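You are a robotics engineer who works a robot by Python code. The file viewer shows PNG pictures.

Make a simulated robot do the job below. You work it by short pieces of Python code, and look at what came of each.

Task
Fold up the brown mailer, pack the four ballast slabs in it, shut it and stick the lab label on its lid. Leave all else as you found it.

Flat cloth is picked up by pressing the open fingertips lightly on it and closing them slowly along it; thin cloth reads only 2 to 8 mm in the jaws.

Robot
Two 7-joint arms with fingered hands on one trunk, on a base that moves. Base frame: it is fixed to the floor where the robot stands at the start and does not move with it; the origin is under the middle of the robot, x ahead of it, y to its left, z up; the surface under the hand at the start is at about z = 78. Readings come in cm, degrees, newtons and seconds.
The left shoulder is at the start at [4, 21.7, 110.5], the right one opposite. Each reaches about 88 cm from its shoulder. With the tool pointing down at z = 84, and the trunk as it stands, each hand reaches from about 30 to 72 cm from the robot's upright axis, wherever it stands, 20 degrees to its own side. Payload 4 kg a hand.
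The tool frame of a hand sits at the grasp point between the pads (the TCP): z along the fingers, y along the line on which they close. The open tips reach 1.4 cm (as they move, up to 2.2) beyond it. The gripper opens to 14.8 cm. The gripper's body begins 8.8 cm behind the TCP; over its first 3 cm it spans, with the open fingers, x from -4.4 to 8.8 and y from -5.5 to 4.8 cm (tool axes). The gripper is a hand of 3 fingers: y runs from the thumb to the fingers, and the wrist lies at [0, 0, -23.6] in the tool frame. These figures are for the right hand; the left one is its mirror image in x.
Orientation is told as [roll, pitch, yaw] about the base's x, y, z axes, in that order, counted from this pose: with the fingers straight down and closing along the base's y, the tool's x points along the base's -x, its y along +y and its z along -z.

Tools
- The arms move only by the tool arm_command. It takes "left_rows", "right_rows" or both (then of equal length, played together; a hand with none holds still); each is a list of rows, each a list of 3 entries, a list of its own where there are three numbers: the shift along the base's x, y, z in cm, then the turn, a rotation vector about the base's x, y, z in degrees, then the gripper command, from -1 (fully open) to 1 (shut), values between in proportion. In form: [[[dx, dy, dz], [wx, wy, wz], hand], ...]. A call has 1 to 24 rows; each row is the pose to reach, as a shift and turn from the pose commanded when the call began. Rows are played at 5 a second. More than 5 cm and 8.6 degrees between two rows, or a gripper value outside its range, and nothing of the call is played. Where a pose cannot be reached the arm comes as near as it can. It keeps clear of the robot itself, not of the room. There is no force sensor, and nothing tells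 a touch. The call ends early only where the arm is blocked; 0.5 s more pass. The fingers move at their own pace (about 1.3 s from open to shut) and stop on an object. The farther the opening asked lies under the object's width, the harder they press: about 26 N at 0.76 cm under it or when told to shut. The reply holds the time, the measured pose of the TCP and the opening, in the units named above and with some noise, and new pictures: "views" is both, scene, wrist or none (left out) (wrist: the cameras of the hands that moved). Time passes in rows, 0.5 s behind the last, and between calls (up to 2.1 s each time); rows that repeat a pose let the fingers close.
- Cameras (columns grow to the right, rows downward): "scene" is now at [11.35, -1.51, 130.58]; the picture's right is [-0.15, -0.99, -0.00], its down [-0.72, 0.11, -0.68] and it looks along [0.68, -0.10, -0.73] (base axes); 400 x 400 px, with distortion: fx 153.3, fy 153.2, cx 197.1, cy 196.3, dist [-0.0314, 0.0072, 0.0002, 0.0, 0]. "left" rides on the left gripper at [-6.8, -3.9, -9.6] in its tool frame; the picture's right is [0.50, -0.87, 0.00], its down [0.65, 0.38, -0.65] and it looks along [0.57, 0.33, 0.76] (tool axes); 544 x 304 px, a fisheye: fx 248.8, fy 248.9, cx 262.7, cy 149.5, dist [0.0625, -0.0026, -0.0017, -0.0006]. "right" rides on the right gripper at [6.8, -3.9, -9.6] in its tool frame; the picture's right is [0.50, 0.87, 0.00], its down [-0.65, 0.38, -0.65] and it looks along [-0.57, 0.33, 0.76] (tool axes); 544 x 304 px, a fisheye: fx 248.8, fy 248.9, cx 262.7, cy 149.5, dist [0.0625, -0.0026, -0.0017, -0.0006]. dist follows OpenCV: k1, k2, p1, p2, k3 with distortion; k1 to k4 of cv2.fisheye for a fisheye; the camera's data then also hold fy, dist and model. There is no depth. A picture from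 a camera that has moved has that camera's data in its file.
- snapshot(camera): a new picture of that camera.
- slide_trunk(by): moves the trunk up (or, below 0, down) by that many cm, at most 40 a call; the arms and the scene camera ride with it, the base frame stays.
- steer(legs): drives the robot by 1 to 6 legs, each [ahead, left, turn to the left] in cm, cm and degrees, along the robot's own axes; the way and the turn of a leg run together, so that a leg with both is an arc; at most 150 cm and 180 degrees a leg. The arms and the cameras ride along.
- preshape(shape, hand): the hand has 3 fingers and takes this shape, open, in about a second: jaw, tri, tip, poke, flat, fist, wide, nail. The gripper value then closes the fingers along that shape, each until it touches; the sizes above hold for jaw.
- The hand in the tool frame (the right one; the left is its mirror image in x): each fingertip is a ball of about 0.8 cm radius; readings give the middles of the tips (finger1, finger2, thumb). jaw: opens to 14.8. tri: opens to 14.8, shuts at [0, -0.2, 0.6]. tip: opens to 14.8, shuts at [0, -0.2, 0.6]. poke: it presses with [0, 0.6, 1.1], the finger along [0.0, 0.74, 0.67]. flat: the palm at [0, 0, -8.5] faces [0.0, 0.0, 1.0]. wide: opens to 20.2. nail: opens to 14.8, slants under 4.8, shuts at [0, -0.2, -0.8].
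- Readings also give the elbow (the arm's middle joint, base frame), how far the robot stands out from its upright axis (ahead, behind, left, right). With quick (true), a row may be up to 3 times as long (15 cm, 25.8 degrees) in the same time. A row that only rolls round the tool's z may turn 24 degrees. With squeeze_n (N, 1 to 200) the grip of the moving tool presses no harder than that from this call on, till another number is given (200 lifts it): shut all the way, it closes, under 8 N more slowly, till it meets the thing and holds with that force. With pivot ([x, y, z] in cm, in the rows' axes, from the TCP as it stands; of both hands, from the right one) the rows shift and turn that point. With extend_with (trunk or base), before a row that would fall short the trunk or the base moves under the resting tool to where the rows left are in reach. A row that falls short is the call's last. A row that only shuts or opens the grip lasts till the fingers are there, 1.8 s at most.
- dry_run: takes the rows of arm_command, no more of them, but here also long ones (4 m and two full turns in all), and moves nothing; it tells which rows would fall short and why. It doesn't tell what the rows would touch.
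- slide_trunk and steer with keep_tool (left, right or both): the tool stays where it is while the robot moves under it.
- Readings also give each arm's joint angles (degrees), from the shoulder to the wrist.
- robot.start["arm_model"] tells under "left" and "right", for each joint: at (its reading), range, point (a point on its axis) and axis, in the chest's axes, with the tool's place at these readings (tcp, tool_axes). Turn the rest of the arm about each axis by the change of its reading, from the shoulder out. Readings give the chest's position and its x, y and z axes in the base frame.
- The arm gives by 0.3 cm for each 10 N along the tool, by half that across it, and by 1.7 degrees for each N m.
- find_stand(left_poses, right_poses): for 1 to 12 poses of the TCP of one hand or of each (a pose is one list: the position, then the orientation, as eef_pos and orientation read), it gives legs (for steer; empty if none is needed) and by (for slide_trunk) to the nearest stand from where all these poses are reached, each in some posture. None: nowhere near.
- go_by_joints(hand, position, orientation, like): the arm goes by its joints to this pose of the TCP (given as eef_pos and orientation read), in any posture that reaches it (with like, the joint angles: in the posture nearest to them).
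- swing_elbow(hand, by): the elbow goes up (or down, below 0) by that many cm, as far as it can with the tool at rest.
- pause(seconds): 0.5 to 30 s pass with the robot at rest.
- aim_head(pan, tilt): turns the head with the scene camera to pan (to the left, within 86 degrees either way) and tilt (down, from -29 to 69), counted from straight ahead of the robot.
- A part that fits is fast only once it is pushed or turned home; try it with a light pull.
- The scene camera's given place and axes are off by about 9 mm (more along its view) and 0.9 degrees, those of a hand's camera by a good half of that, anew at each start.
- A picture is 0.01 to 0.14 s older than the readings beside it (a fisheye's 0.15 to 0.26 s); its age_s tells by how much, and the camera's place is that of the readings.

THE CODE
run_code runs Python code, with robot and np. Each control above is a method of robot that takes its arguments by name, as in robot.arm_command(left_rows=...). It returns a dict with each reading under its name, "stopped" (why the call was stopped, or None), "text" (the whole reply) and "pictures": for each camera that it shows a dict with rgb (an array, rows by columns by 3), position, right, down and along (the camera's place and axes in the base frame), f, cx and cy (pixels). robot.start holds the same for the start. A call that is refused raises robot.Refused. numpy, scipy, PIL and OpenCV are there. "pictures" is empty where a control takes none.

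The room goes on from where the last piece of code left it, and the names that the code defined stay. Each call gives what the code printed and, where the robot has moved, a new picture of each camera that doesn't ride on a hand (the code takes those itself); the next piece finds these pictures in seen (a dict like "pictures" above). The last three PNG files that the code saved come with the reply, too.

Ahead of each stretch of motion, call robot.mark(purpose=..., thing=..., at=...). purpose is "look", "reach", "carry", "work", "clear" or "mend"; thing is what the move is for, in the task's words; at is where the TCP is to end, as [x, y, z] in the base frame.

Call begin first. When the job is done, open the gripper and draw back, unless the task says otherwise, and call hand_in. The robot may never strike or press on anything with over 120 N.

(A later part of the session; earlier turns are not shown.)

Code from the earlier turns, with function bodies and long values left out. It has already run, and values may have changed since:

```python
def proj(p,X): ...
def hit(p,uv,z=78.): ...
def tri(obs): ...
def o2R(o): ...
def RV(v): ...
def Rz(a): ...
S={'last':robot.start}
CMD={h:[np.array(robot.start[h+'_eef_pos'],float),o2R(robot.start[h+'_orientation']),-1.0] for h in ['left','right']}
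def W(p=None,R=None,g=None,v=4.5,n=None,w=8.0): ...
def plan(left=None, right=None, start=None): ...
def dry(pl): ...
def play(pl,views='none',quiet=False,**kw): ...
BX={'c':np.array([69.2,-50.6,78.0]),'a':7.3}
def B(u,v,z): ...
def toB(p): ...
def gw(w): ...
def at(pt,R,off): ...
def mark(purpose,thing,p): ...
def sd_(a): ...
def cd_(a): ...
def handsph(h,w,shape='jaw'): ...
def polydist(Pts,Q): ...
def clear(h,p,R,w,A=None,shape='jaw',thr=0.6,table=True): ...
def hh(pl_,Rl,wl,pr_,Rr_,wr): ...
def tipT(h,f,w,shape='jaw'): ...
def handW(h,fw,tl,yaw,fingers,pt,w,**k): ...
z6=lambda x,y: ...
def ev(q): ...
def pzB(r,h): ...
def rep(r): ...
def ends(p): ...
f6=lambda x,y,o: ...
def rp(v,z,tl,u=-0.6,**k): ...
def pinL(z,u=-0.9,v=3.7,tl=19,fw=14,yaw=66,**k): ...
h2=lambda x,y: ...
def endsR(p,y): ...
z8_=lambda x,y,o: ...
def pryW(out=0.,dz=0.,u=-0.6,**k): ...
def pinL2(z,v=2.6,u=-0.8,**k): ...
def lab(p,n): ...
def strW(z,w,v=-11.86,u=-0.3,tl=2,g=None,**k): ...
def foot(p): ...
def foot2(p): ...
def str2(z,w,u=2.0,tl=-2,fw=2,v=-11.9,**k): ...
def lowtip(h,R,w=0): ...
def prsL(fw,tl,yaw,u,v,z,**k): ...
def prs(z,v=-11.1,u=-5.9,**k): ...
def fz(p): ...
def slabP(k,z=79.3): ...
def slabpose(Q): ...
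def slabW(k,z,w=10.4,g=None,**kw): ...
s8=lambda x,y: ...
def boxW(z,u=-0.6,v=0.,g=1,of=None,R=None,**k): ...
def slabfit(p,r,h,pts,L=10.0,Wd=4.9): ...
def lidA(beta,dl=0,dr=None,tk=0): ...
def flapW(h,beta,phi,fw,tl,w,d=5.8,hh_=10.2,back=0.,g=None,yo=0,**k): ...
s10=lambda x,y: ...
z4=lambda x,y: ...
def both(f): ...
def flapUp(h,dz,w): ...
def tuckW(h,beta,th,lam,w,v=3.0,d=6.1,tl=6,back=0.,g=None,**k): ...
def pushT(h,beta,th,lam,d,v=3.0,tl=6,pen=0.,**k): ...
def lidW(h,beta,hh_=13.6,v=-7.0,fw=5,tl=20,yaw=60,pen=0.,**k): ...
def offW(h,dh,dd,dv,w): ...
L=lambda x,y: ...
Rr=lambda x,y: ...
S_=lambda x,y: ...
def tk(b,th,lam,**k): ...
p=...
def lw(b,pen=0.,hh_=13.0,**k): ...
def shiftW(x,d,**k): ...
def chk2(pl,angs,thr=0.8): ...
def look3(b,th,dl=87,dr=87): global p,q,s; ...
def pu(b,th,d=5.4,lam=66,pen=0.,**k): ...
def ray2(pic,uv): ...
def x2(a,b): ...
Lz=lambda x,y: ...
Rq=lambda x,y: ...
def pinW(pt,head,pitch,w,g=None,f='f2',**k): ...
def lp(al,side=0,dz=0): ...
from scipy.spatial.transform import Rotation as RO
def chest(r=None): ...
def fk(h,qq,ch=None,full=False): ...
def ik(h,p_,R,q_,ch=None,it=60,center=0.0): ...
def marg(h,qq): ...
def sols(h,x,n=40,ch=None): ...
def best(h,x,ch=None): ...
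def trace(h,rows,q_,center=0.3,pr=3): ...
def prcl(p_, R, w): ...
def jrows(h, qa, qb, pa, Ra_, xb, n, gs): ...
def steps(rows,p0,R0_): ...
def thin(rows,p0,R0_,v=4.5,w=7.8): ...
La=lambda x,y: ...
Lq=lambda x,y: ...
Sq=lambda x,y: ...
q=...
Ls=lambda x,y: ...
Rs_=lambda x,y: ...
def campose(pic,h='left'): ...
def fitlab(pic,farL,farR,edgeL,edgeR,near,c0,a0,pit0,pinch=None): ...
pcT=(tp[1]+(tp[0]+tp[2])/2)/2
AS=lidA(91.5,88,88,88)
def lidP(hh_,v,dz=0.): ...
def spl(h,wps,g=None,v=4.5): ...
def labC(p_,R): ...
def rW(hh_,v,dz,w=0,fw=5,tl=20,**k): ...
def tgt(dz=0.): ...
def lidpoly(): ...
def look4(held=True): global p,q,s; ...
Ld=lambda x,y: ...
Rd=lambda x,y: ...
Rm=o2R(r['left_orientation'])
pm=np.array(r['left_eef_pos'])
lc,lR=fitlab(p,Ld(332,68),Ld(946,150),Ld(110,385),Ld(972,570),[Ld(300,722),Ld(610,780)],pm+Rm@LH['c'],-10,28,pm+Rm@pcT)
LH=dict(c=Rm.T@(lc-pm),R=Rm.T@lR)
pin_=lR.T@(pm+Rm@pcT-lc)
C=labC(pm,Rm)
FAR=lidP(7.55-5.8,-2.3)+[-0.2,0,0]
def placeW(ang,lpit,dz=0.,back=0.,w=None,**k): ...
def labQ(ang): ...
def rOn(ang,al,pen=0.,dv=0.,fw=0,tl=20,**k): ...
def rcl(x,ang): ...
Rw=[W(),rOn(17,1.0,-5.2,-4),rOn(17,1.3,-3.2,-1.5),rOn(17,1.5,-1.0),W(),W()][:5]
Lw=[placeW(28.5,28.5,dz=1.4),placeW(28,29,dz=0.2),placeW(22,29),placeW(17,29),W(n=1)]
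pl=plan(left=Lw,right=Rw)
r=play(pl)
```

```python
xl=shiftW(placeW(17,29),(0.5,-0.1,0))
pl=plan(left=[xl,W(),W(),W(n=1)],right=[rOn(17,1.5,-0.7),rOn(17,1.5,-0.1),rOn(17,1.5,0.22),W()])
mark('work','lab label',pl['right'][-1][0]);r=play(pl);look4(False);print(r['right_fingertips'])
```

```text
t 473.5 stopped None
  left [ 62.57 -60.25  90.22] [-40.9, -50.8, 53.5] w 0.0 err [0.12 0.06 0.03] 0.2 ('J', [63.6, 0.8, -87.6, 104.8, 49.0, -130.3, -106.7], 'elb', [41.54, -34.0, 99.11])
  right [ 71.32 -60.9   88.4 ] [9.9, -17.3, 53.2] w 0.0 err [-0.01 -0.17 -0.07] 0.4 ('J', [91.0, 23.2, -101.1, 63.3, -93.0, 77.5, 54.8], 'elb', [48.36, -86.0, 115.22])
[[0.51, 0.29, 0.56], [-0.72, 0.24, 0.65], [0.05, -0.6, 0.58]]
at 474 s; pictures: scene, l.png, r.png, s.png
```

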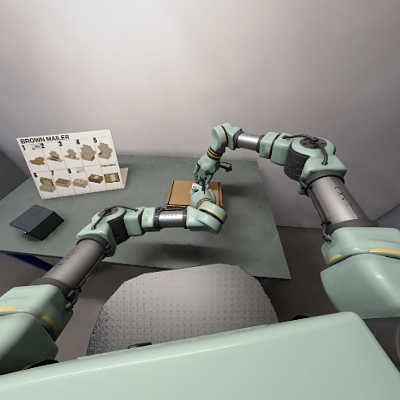

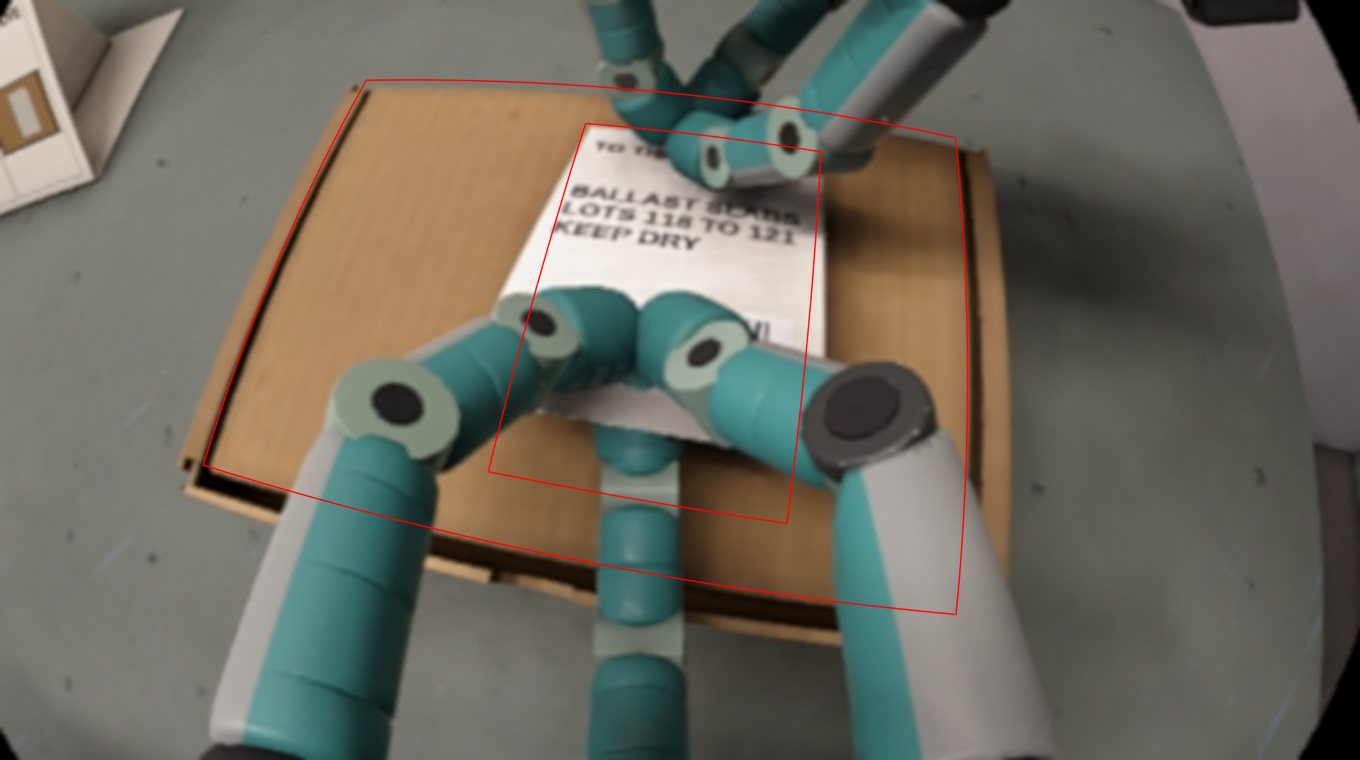

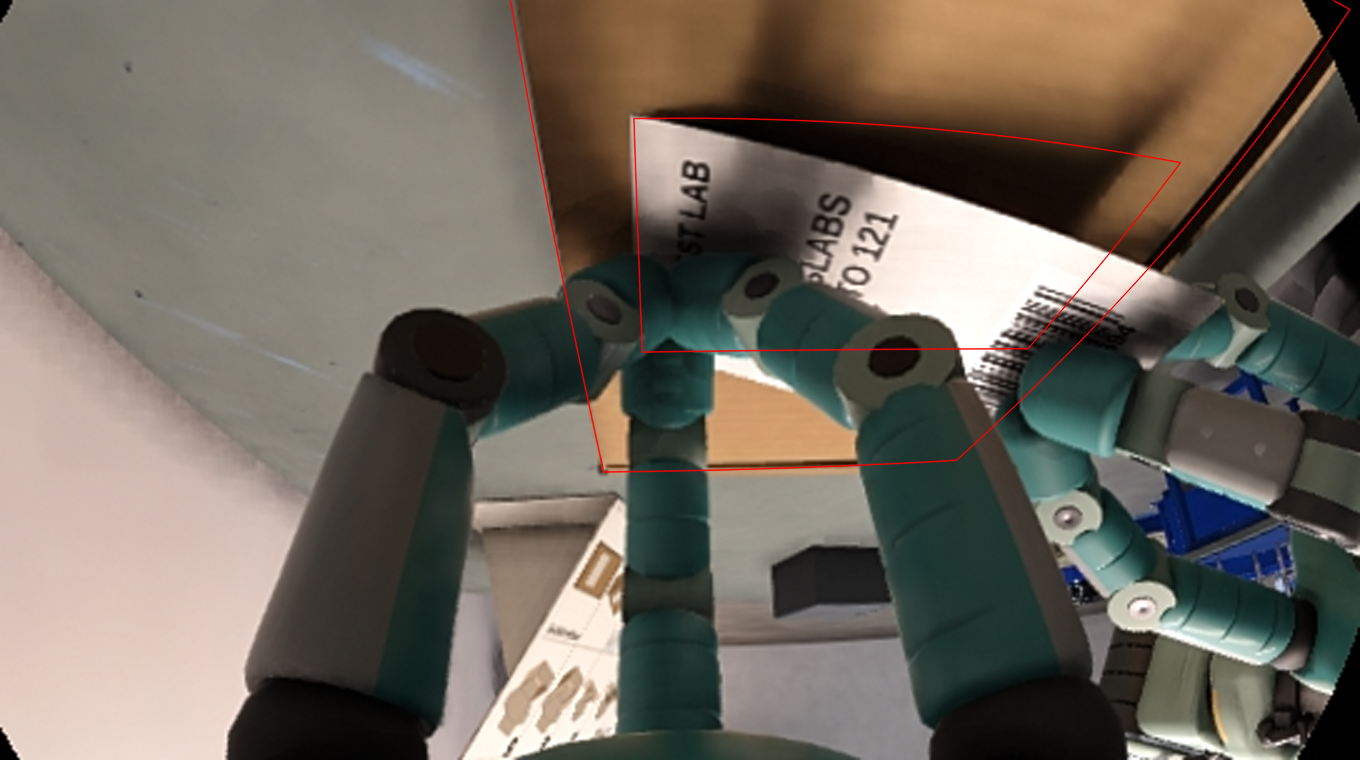

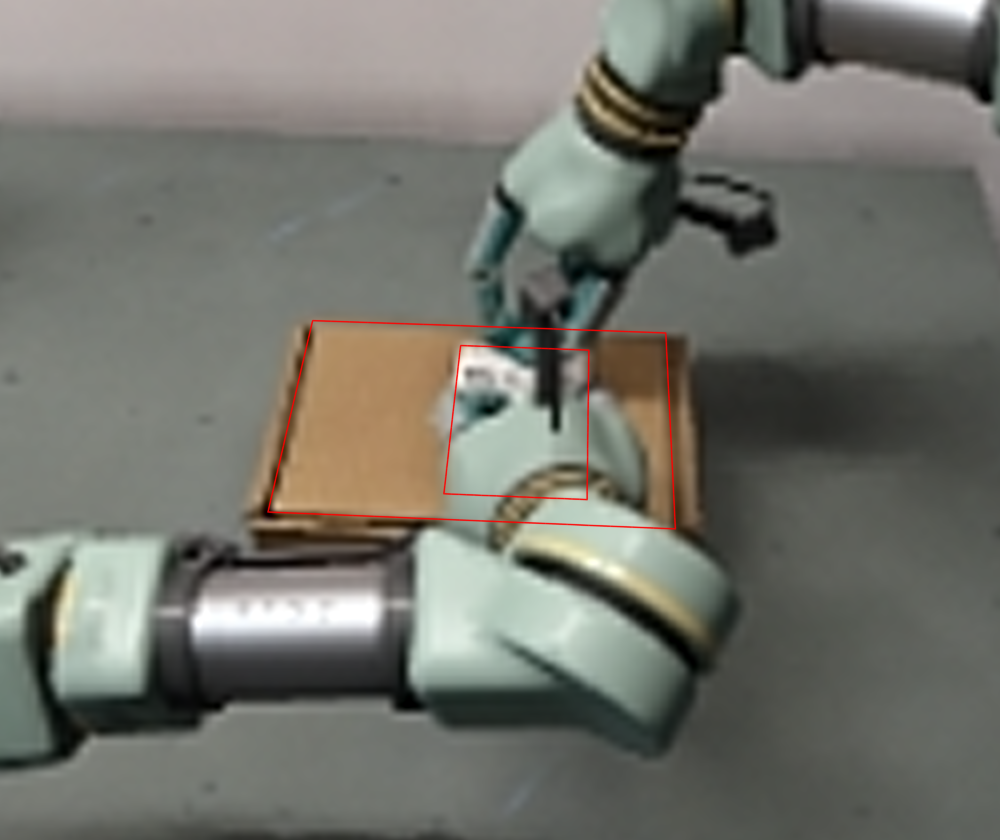

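```python
xr=shiftW(rOn(17,1.5,0.22),(0,0,-0.32))
def xo(b,w,dz=0.,dv=0.): return shiftW(xl,(-b*cd_(17),dv,b*sd_(17)+dz),g=gw(w))
pl=plan(left=[W(),W(n=1),xo(0.2,1.4,-0.1),xo(1.2,1.4,-0.3),xo(2.6,1.4,-0.3),xo(4.2,1.4,0),xo(6,1.4,1.2,0.5),W(n=1)],right=[xr]+[W()]*7)
for p_,R,g in pl['left']: print(np.round(toB(p_),1),clear('left',p_,R,(1-g)*7.4,AS,thr=1.0))
d=dry(pl)
if 'every row' in d['text']:
    mark('clear','lab label',pl['left'][-1][0]);r=play(pl);look4(False)
```

```text
[-3.9 -2.6 12.2] {'F:f2L2': 0.9}
[-3.9 -2.6 12.2] {'F:f2L2': 0.9}
[-4.1 -2.6 12.1] {'F:f2L2': 0.5, 'lid:f2L1': 0.7, 'lid:f2L2': 0.7, 'tuck:f2L2': 0.7}
[-5.1 -2.6 12.2] {'F:f2L2': 0.6, 'lid:f2L1': 0.8, 'tuck:f2L1': 0.8, 'F:f2L1': 0.8}
[-6.4 -2.6 12.6] {}
[-7.9 -2.6 13.4] {}
[-9.7 -2.1 15.1] {}
[-9.7 -2.1 15.1] {}
8 rows; every row is in reach
left fingertips at the last pose, as now bent (base frame): [[57.4, -58.5, 93.2], [56.9, -59.1, 92.0], [57.5, -59.7, 93.1]]
right fingertips at the last pose, as now bent (base frame): [[70.8, -60.8, 87.5], [71.5, -60.0, 87.8], [71.9, -61.0, 87.5]]
t 475.6 stopped None
  left [ 56.72 -59.27  93.23] [-41.0, -50.9, 53.4] w 1.36 err [-0.06 -0.    0.09] 0.4 ('J', [52.8, -0.8, -77.3, 117.9, 57.6, -156.4, -101.9], 'elb', [38.37, -35.44, 93.63])
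  right [ 71.43 -60.92  88.26] [9.9, -17.3, 53.2] w 0.0 err [ 0.1  -0.19  0.11] 0.4 ('J', [90.7, 23.1, -101.1, 63.1, -93.1, 77.2, 54.7], 'elb', [48.81, -86.35, 114.91])
at 476 s; pictures: scene, l.png, r.png, s.png
```

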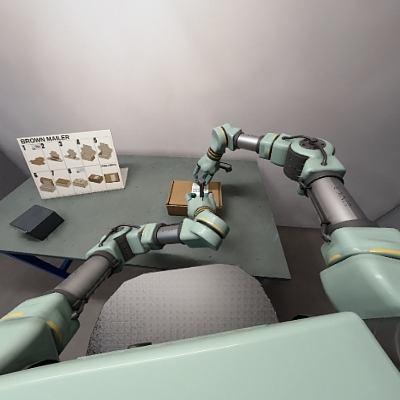

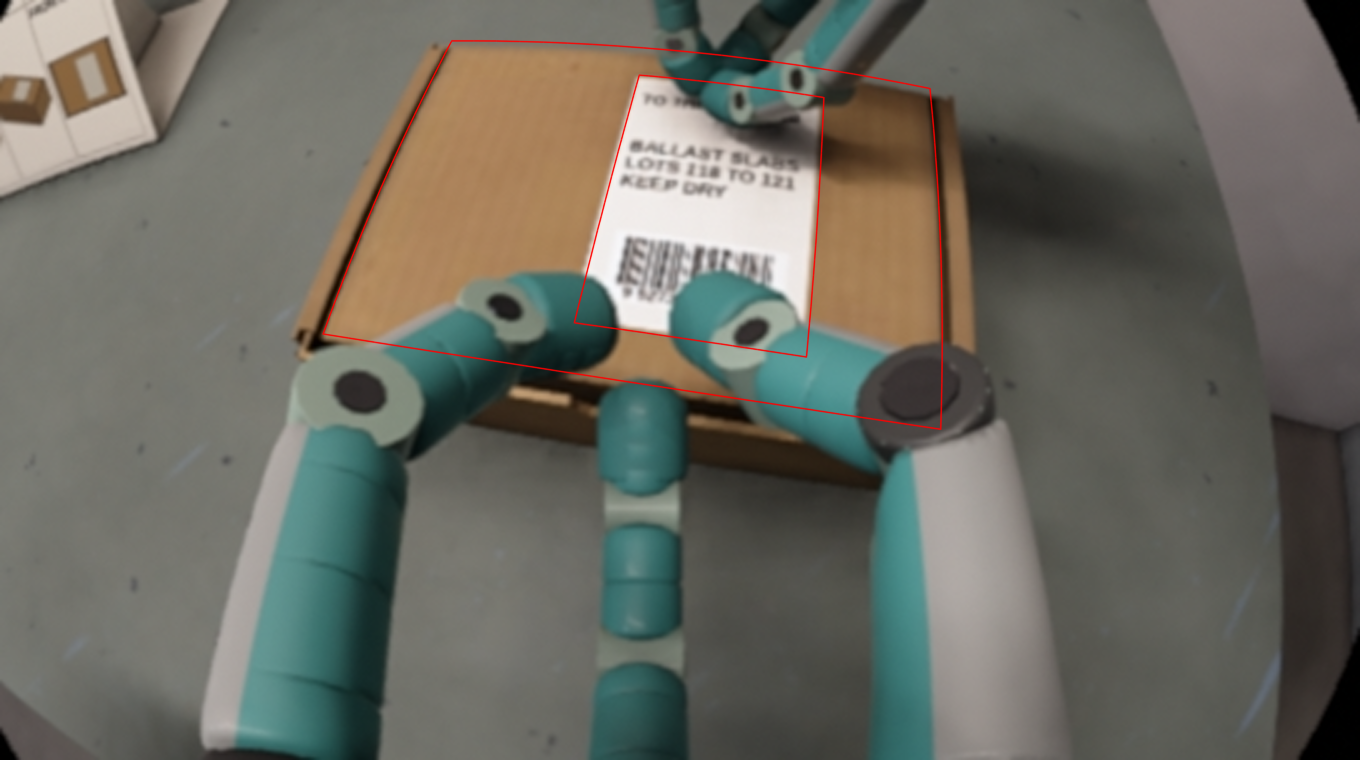

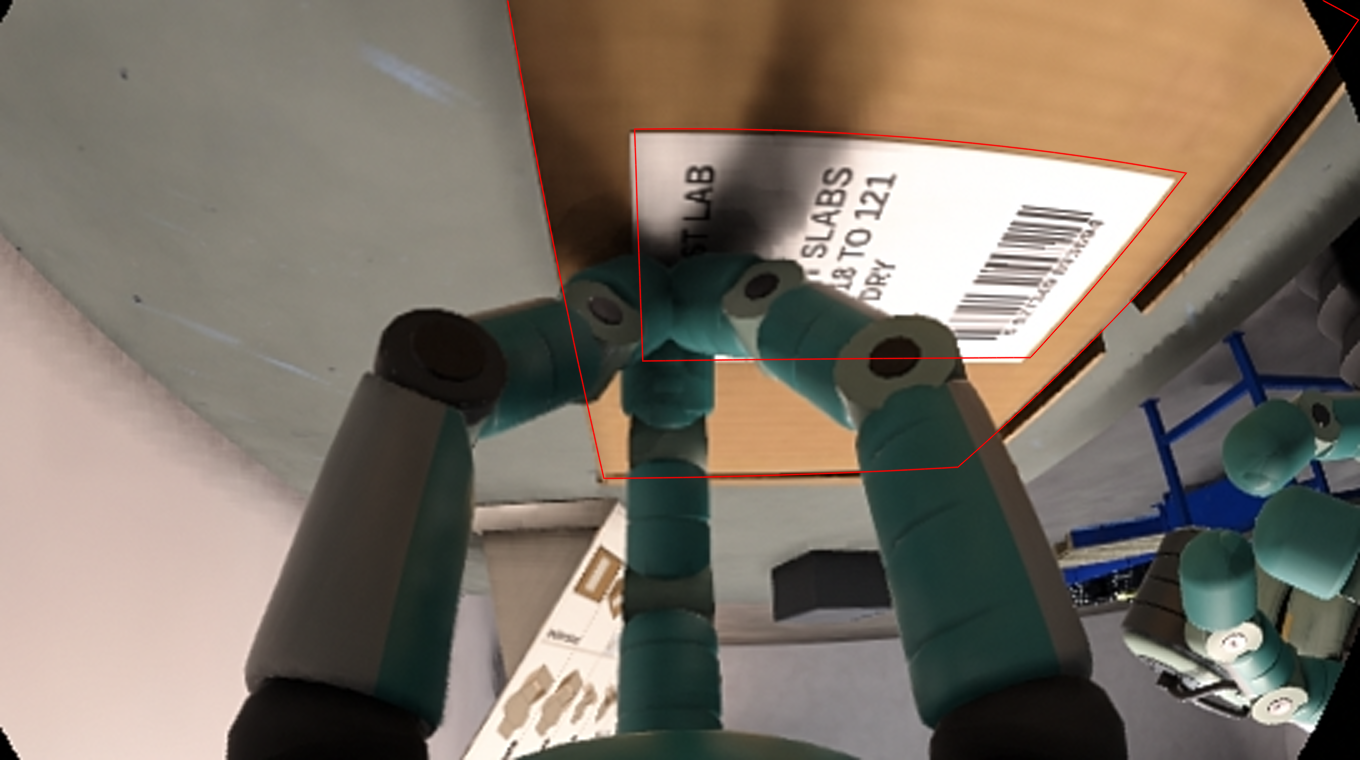

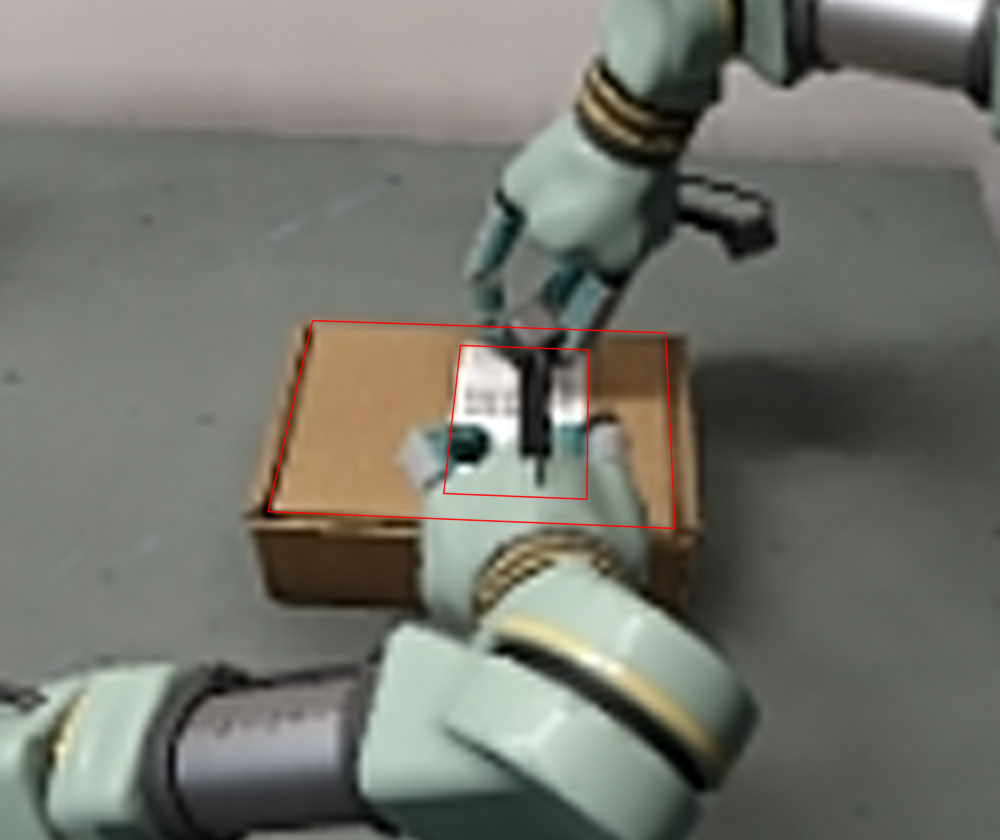

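```python
Rt=handW('right',1.5,0,60,None,(0,0,0),0)['R'];WT=4.8
tps=np.array([Rz(BX['a']).T@Rt@tipT('right',f_,WT) for f_ in ('f1','f2','th')]);print(np.round(tps,2))
mid=np.array([0.,(tps[:,1].max()+tps[:,1].min())/2,tps[:,2].mean()]);mid[0]=(tps[:,0].max()+tps[:,0].min())/2
def triW(al,dz,w=WT,**k): return W(B(*(lidP(7.55-al,-2.3,0.75+dz)-mid)),Rt,gw(w),**k)
x0=dict(p=CMD['right'][0],R=CMD['right'][1],g=1,v=4.5,n=None,w=8.)
Rm_=lambda t:RV(t*RO.from_matrix(Rt@x0['R'].T).as_rotvec(degrees=True))@x0['R']
Rw=[shiftW(x0,(0,0,-0.3)),W(n=1),shiftW(x0,(0,0,0.7)),shiftW(x0,(-0.6,0,1.6),R=Rm_(.33)),shiftW(x0,(-1.6,-0.3,1.8),R=Rm_(.67),g=gw(2.5)),triW(2,1.2),triW(2,0.3),triW(2,-0.3),triW(2,-0.6),W(n=1)]
xe=pinW((53,-42,97),-32,24,1.4)
rowsL=spl('left',[pinW((55,-53,95.5),-9,27,1.4),xe]);print(len(rowsL))
rowsR=plan(right=Rw)['right'];rowsL=rowsL+[rowsL[-1]]*(len(rowsR)-len(rowsL))
pl={'left':rowsL,'right':rowsR}
for i in range(len(rowsR)):
    p_,R,g=rowsR[i];print(i,np.round(toB(p_),2),clear('right',p_,R,(1-g)*7.4,AS,thr=0.5),hh(rowsL[i][0],rowsL[i][1],1.4,p_,R,(1-g)*7.4)[0],clear('left',rowsL[i][0],rowsL[i][1],1.4,AS,thr=2))
print([np.round(toB(rowsR[-1][0]+Rt@tipT('right',f_,WT)),2) for f_ in ('f1','f2','th')],lidP(7.55,-2.3))
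trace('left',rowsL,np.array(r['left_joint angles']),0,2);d=dry(pl)
```

```text
[[-2.75 -1.6  -0.67]
 [ 0.02  3.2  -0.6 ]
 [ 2.79 -1.6  -0.53]]
5
0 [ 4.96 -2.13  9.85] {'lid:thtip': -0.4, 'lid:f1tip': -0.4, 'lid:f2tip': 0.0, 'lid:thL1': 0.2, 'lid:f1L1': 0.3} 11.7 {}
1 [ 4.96 -2.13  9.85] {'lid:thtip': -0.4, 'lid:f1tip': -0.4, 'lid:f2tip': 0.0, 'lid:thL1': 0.2, 'lid:f1L1': 0.3} 14.3 {}
2 [ 4.96 -2.13 10.85] {} 17.1 {}
3 [ 4.36 -2.13 11.75] {} 18.9 {}
4 [ 3.36 -2.43 11.95] {} 20.4 {}
5 [ 1.86 -3.1  11.23] {} 18.9 {}
6 [ 1.89 -3.1  10.33] {'lid:f2tip': 0.3, 'lid:thtip': 0.3, 'lid:f1tip': 0.3} 19.0 {}
7 [ 1.9  -3.1   9.73] {'lid:f2tip': -0.3, 'lid:thtip': -0.3, 'lid:f1tip': -0.3} 19.0 {}
8 [ 1.91 -3.1   9.43] {'lid:f2tip': -0.6, 'lid:thtip': -0.6, 'lid:f1tip': -0.6, 'lid:f1L1': 0.3, 'lid:f2L1': 0.3, 'lid:thL1': 0.3} 19.0 {}
9 [ 1.91 -3.1   9.43] {'lid:f2tip': -0.6, 'lid:thtip': -0.6, 'lid:f1tip': -0.6, 'lid:f1L1': 0.3, 'lid:f2L1': 0.3, 'lid:thL1': 0.3} 19.0 {}
[array([-0.85, -4.7 ,  8.75]), array([1.92, 0.1 , 8.83]), array([ 4.7, -4.7,  8.9])] [-0.07 -2.3   8.62]
   0 [ 56. -56.  95.] [  58    8  -79  128   59 -148 -106] 0.0 [ 40. -29.  96.]
   2 [ 54. -49.  97.] [  71   32  -89  143   45 -110 -122] 0.12 [ 38. -15. 105.]
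   4 [ 53. -42.  98.] [  94   55 -116  143   17  -58 -134] 0.05 [ 29.  -4. 115.]
   6 [ 53. -42.  98.] [  95   55 -117  143   16  -58 -133] 0.05 [ 29.  -4. 116.]
   8 [ 53. -42.  98.] [  96   55 -119  143   16  -58 -133] 0.05 [ 29.  -4. 116.]
   9 [ 53. -42.  98.] [  96   54 -119  143   15  -58 -132] 0.05 [ 29.  -4. 116.]
10 rows; left hand would fall short: row 4, 5, 6, 7, 8, 9 (row 4: joint 4 at its end (1 is at the shoulder); short by 3.3 cm and 7.0 degrees; another posture of the arm reaches the last pose; with extend_with the robot looks for a place from which the rows are in reach)
left fingertips at the last pose, as now bent (base frame): [[54.0, -41.1, 97.9], [52.6, -41.6, 95.9], [52.7, -43.3, 98.0]]
right fingertips at the last pose, as now bent (base frame): [[67.6, -61.7, 86.8], [68.3, -60.8, 86.8], [68.7, -61.9, 86.8]]
at 476 s; pictures: scene
```

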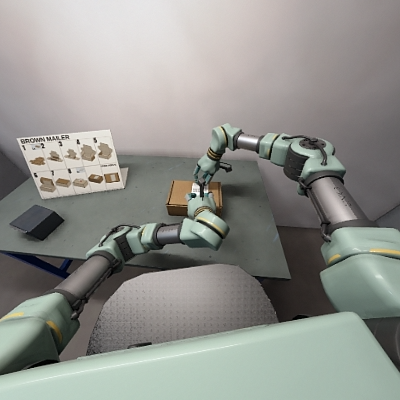

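```python
xe=pinW((57,-36,100),-32,24,3)
rowsL=spl('left',[pinW((57,-52,96),-10,27,1.4),xe])
for i,x in enumerate(rowsL): x[2]=gw(1.4+(i+1)/len(rowsL)*8)
rowsL=rowsL+[rowsL[-1]]*(len(rowsR)-len(rowsL));pl={'left':rowsL,'right':rowsR}
for i in range(len(rowsR)):
    p_,R,g=rowsR[i];wl=(1-rowsL[i][2])*7.4;print(i,hh(rowsL[i][0],rowsL[i][1],wl,p_,R,(1-g)*7.4)[0],clear('left',rowsL[i][0],rowsL[i][1],wl,AS,thr=3))
d=dry(pl)
if 'every row' in d['text']:
    mark('work','lab label',rowsR[-1][0]);r=play(pl,squeeze_n=200);look4(False);print(r['right_fingertips'])
```

```text
0 10.4 {}
1 11.9 {}
2 14.3 {}
3 15.8 {}
4 17.4 {}
5 19.1 {}
6 19.2 {}
7 19.0 {}
8 18.9 {}
9 18.9 {}
10 rows; every row is in reach
left fingertips at the last pose, as now bent (base frame): [[58.1, -35.2, 101.1], [56.7, -35.7, 99.1], [56.8, -37.3, 101.2]]
right fingertips at the last pose, as now bent (base frame): [[67.6, -61.7, 86.8], [68.3, -60.8, 86.8], [68.7, -61.9, 86.8]]
t 479.1 stopped None
  left [ 56.34 -35.84 100.66] [-48.6, -52.2, 22.8] w 9.29 err [-0.39 -0.01 -0.11] 0.3 ('J', [79.1, 66.3, -87.6, 134.7, 41.0, -42.6, -170.1], 'elb', [22.67, -0.9, 111.86])
  right [ 68.28 -61.27  87.98] [-1.6, -0.8, 54.6] w 4.74 err [0.07 0.14 0.55] 0.3 ('J', [97.5, 15.5, -112.4, 67.7, -102.2, 87.0, 64.9], 'elb', [49.02, -81.26, 118.81])
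[[2.76, 1.49, 0.62], [-2.57, 1.54, 0.5], [0.03, -3.21, 0.7]]
at 479 s; pictures: scene, l.png, r.png, s.png
```

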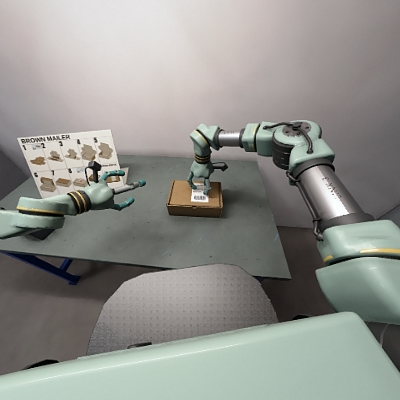

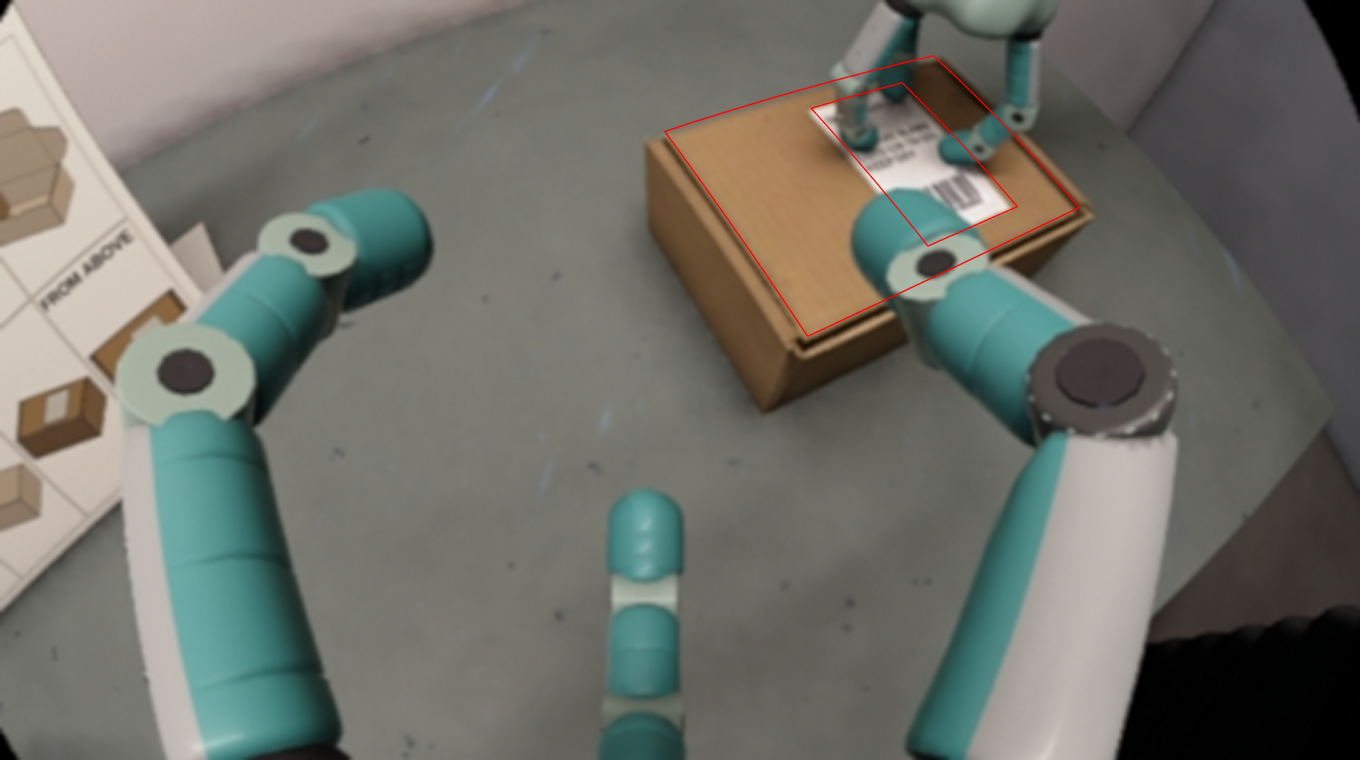

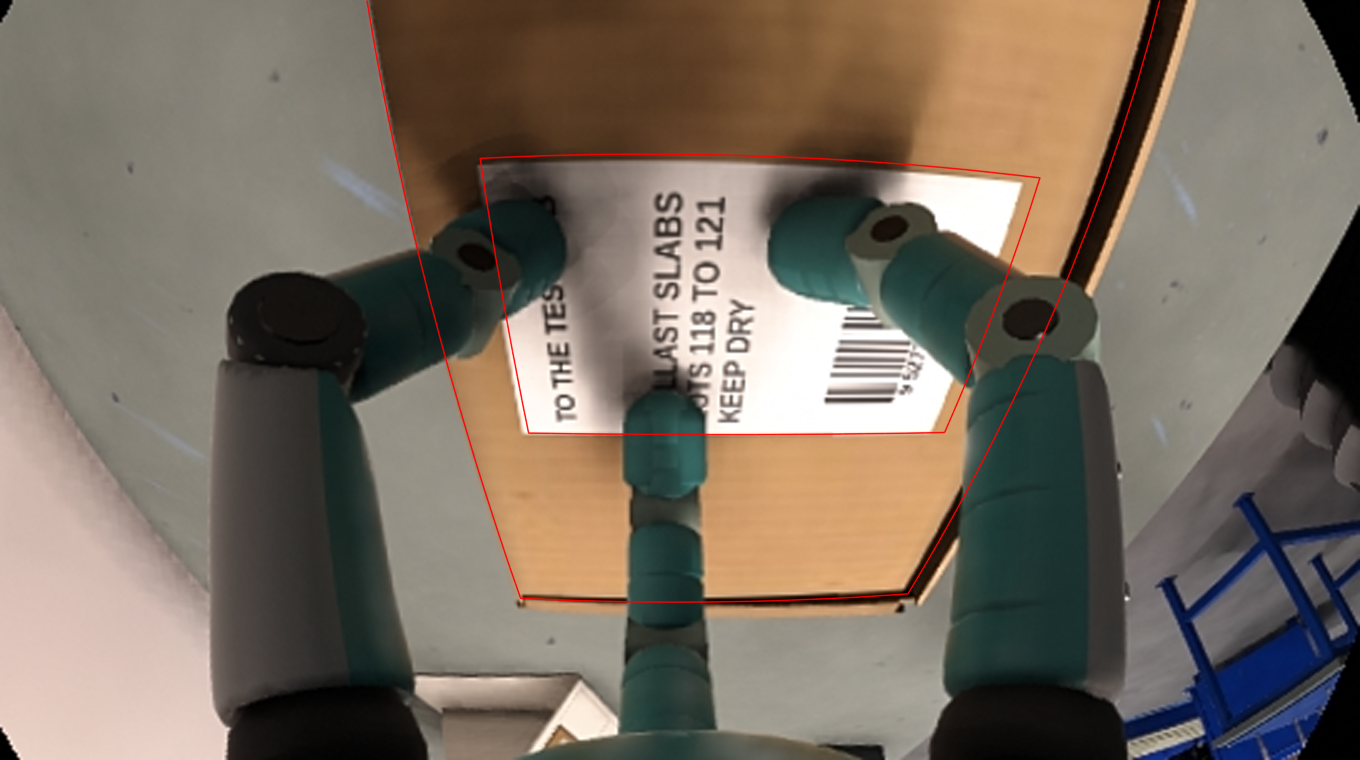

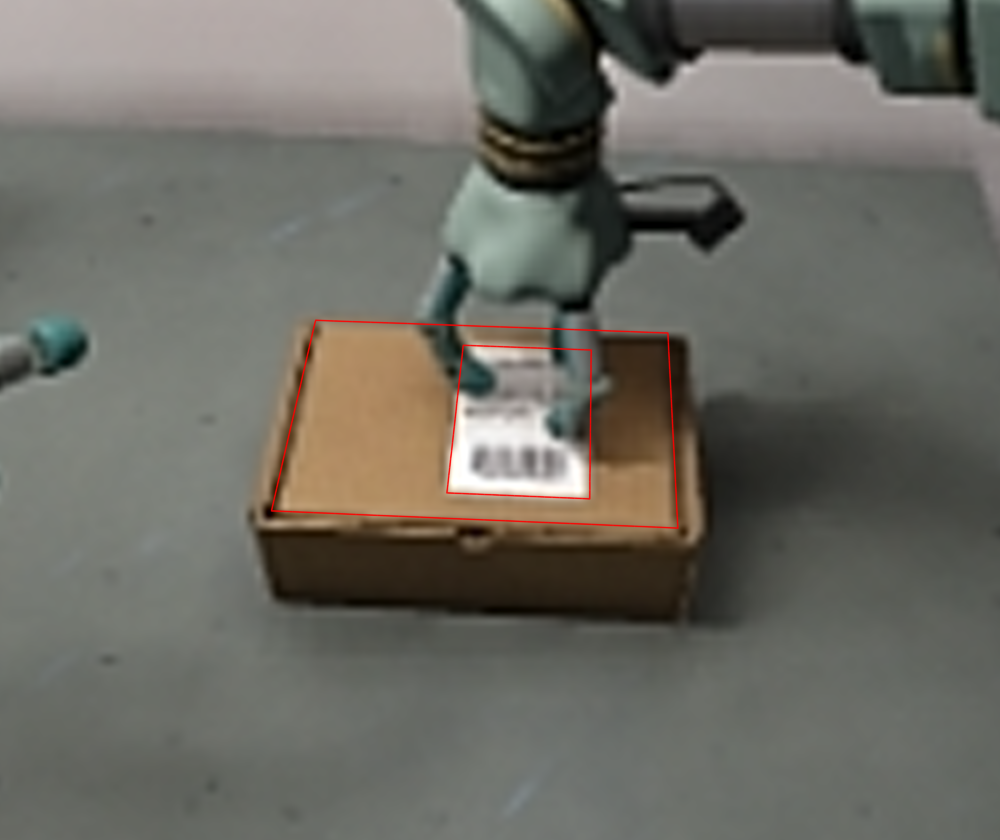

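```python
qA,pA2=q,p
pl=plan(right=[triW(2,-0.25),triW(1.4,-0.2),triW(0.7,-0.2),W(n=1)])
mark('work','lab label',triW(-2,-0.6)['p']);r=play(pl);look4(False);print(r['right_fingertips'])
```

```text
t 480.6 stopped None
  left [ 56.38 -35.79 100.64] [-48.6, -52.2, 22.8] w 9.29 err [-0.35  0.04 -0.13] 0.3 ('J', [79.1, 66.3, -87.6, 134.8, 41.0, -42.7, -170.1], 'elb', [22.67, -0.9, 111.86])
  right [ 67.04 -61.09  87.99] [-1.5, -1.0, 54.6] w 4.91 err [0.14 0.19 0.2 ] 0.3 ('J', [98.0, 16.9, -112.2, 72.5, -103.1, 86.2, 68.5], 'elb', [48.9, -82.39, 118.94])
[[2.87, 1.68, 0.63], [-2.96, 1.67, 0.69], [0.03, -3.21, 0.7]]
at 481 s; pictures: scene, l.png, r.png, s.png
```

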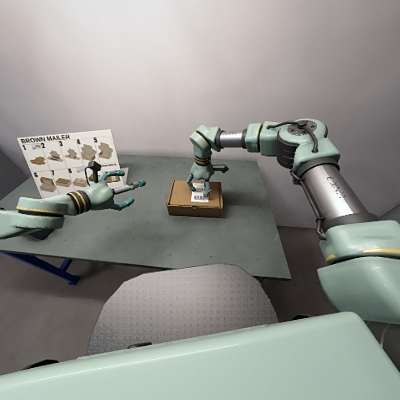

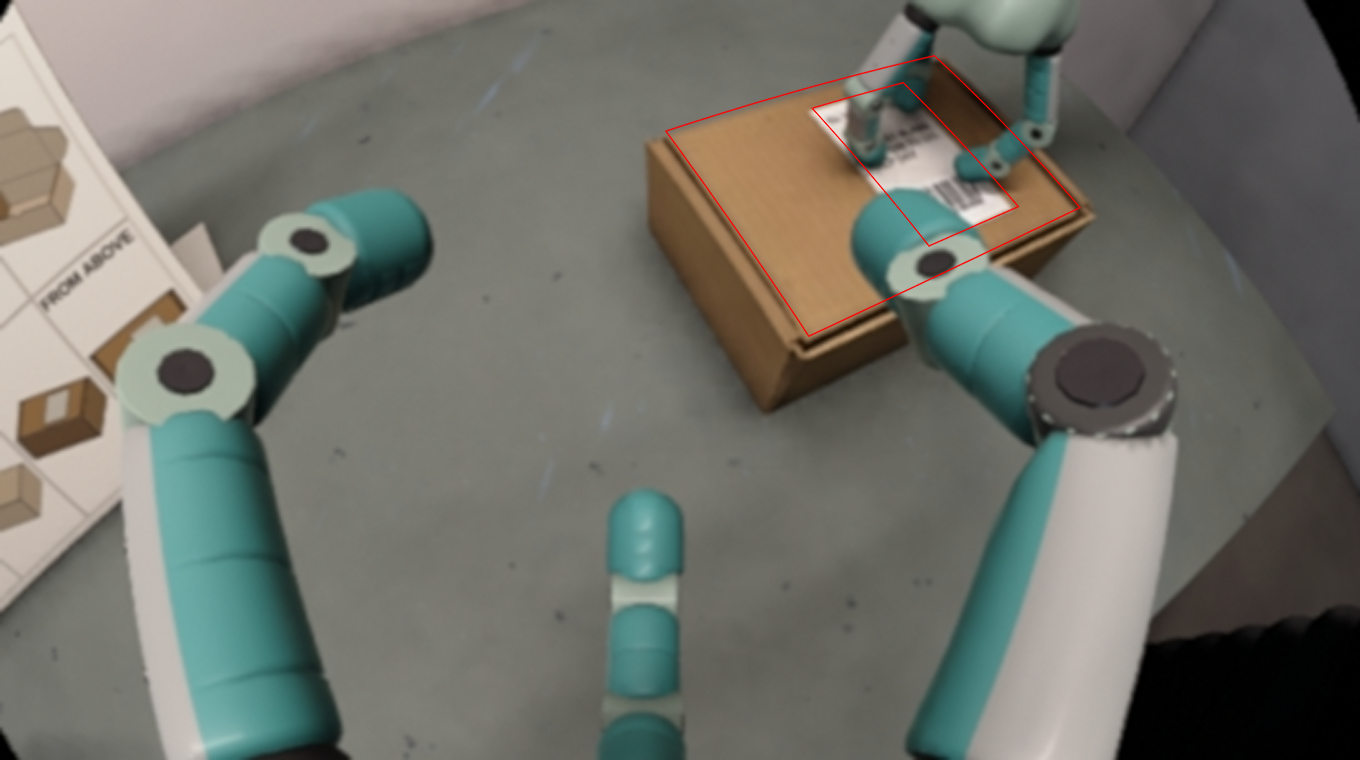

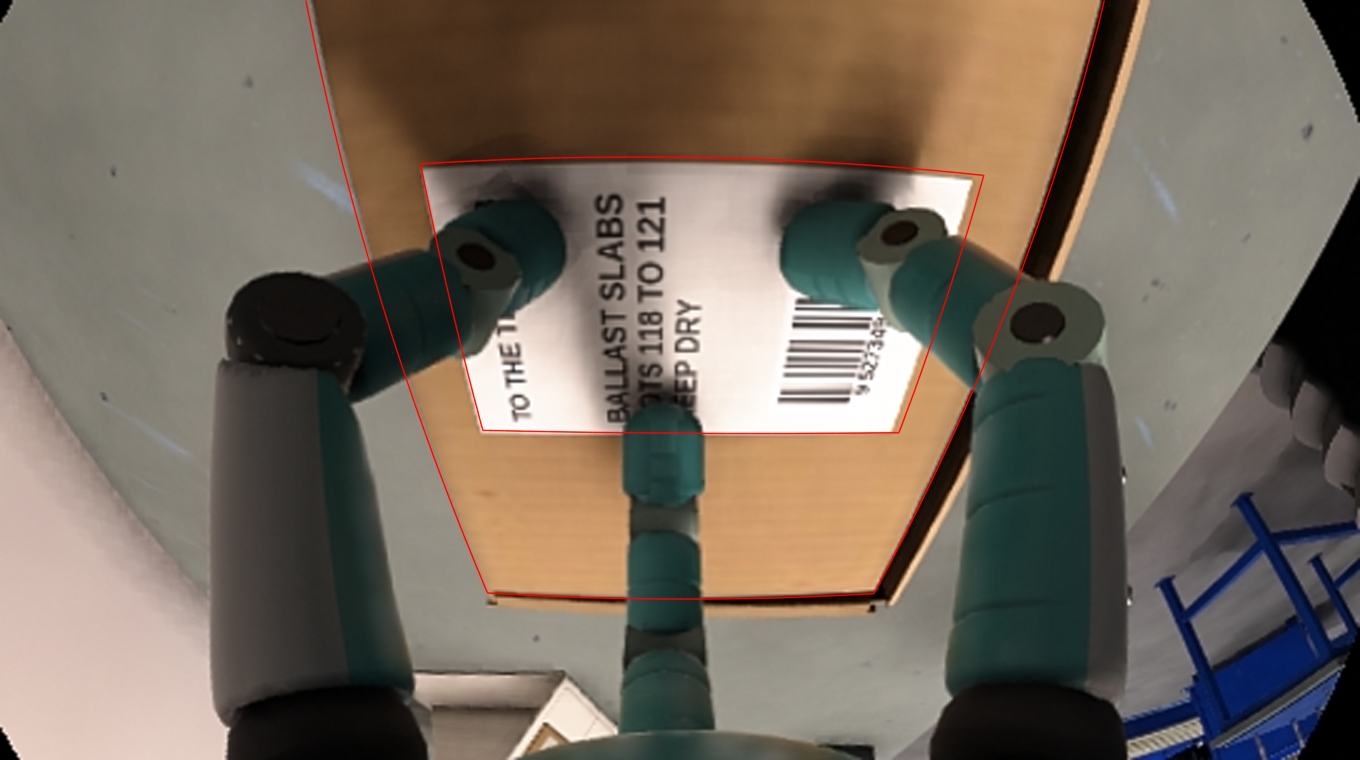

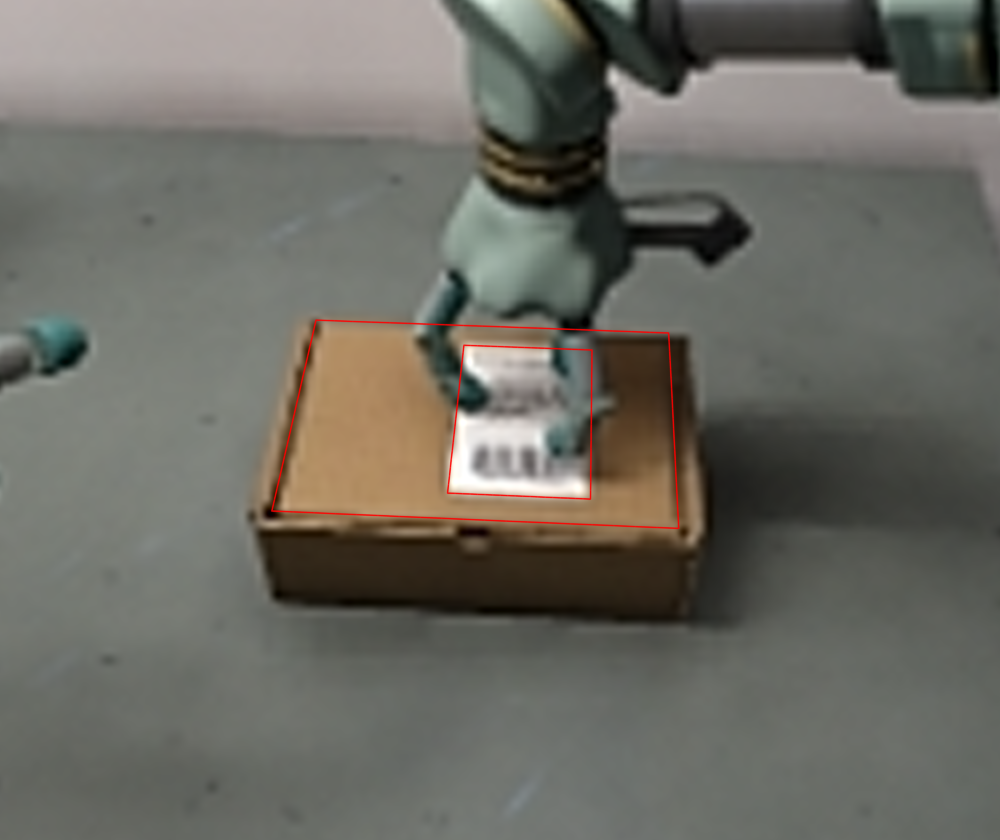

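```python
pl=plan(right=[triW(-0.3,-0.3),triW(-1.4,-0.3),triW(-2.3,-0.3),triW(-2.4,-0.7),W(n=1)])
r=play(pl);look4(False);print(r['right_fingertips'])
```

```text
t 482.3 stopped None
  left [ 56.37 -35.82 100.63] [-48.6, -52.2, 22.8] w 9.29 err [-0.36  0.01 -0.14] 0.3 ('J', [79.1, 66.3, -87.6, 134.7, 41.0, -42.6, -170.1], 'elb', [22.67, -0.9, 111.86])
  right [ 63.99 -60.89  87.82] [-1.9, -1.1, 54.6] w 4.93 err [0.16 0.1  0.61] 0.7 ('J', [98.7, 19.2, -112.1, 81.8, -105.5, 85.0, 76.3], 'elb', [48.64, -83.94, 119.4])
[[2.66, 1.58, 0.49], [-2.59, 1.47, 0.47], [0.03, -3.27, 0.64]]
at 482 s; pictures: scene, l.png, r.png, s.png
```

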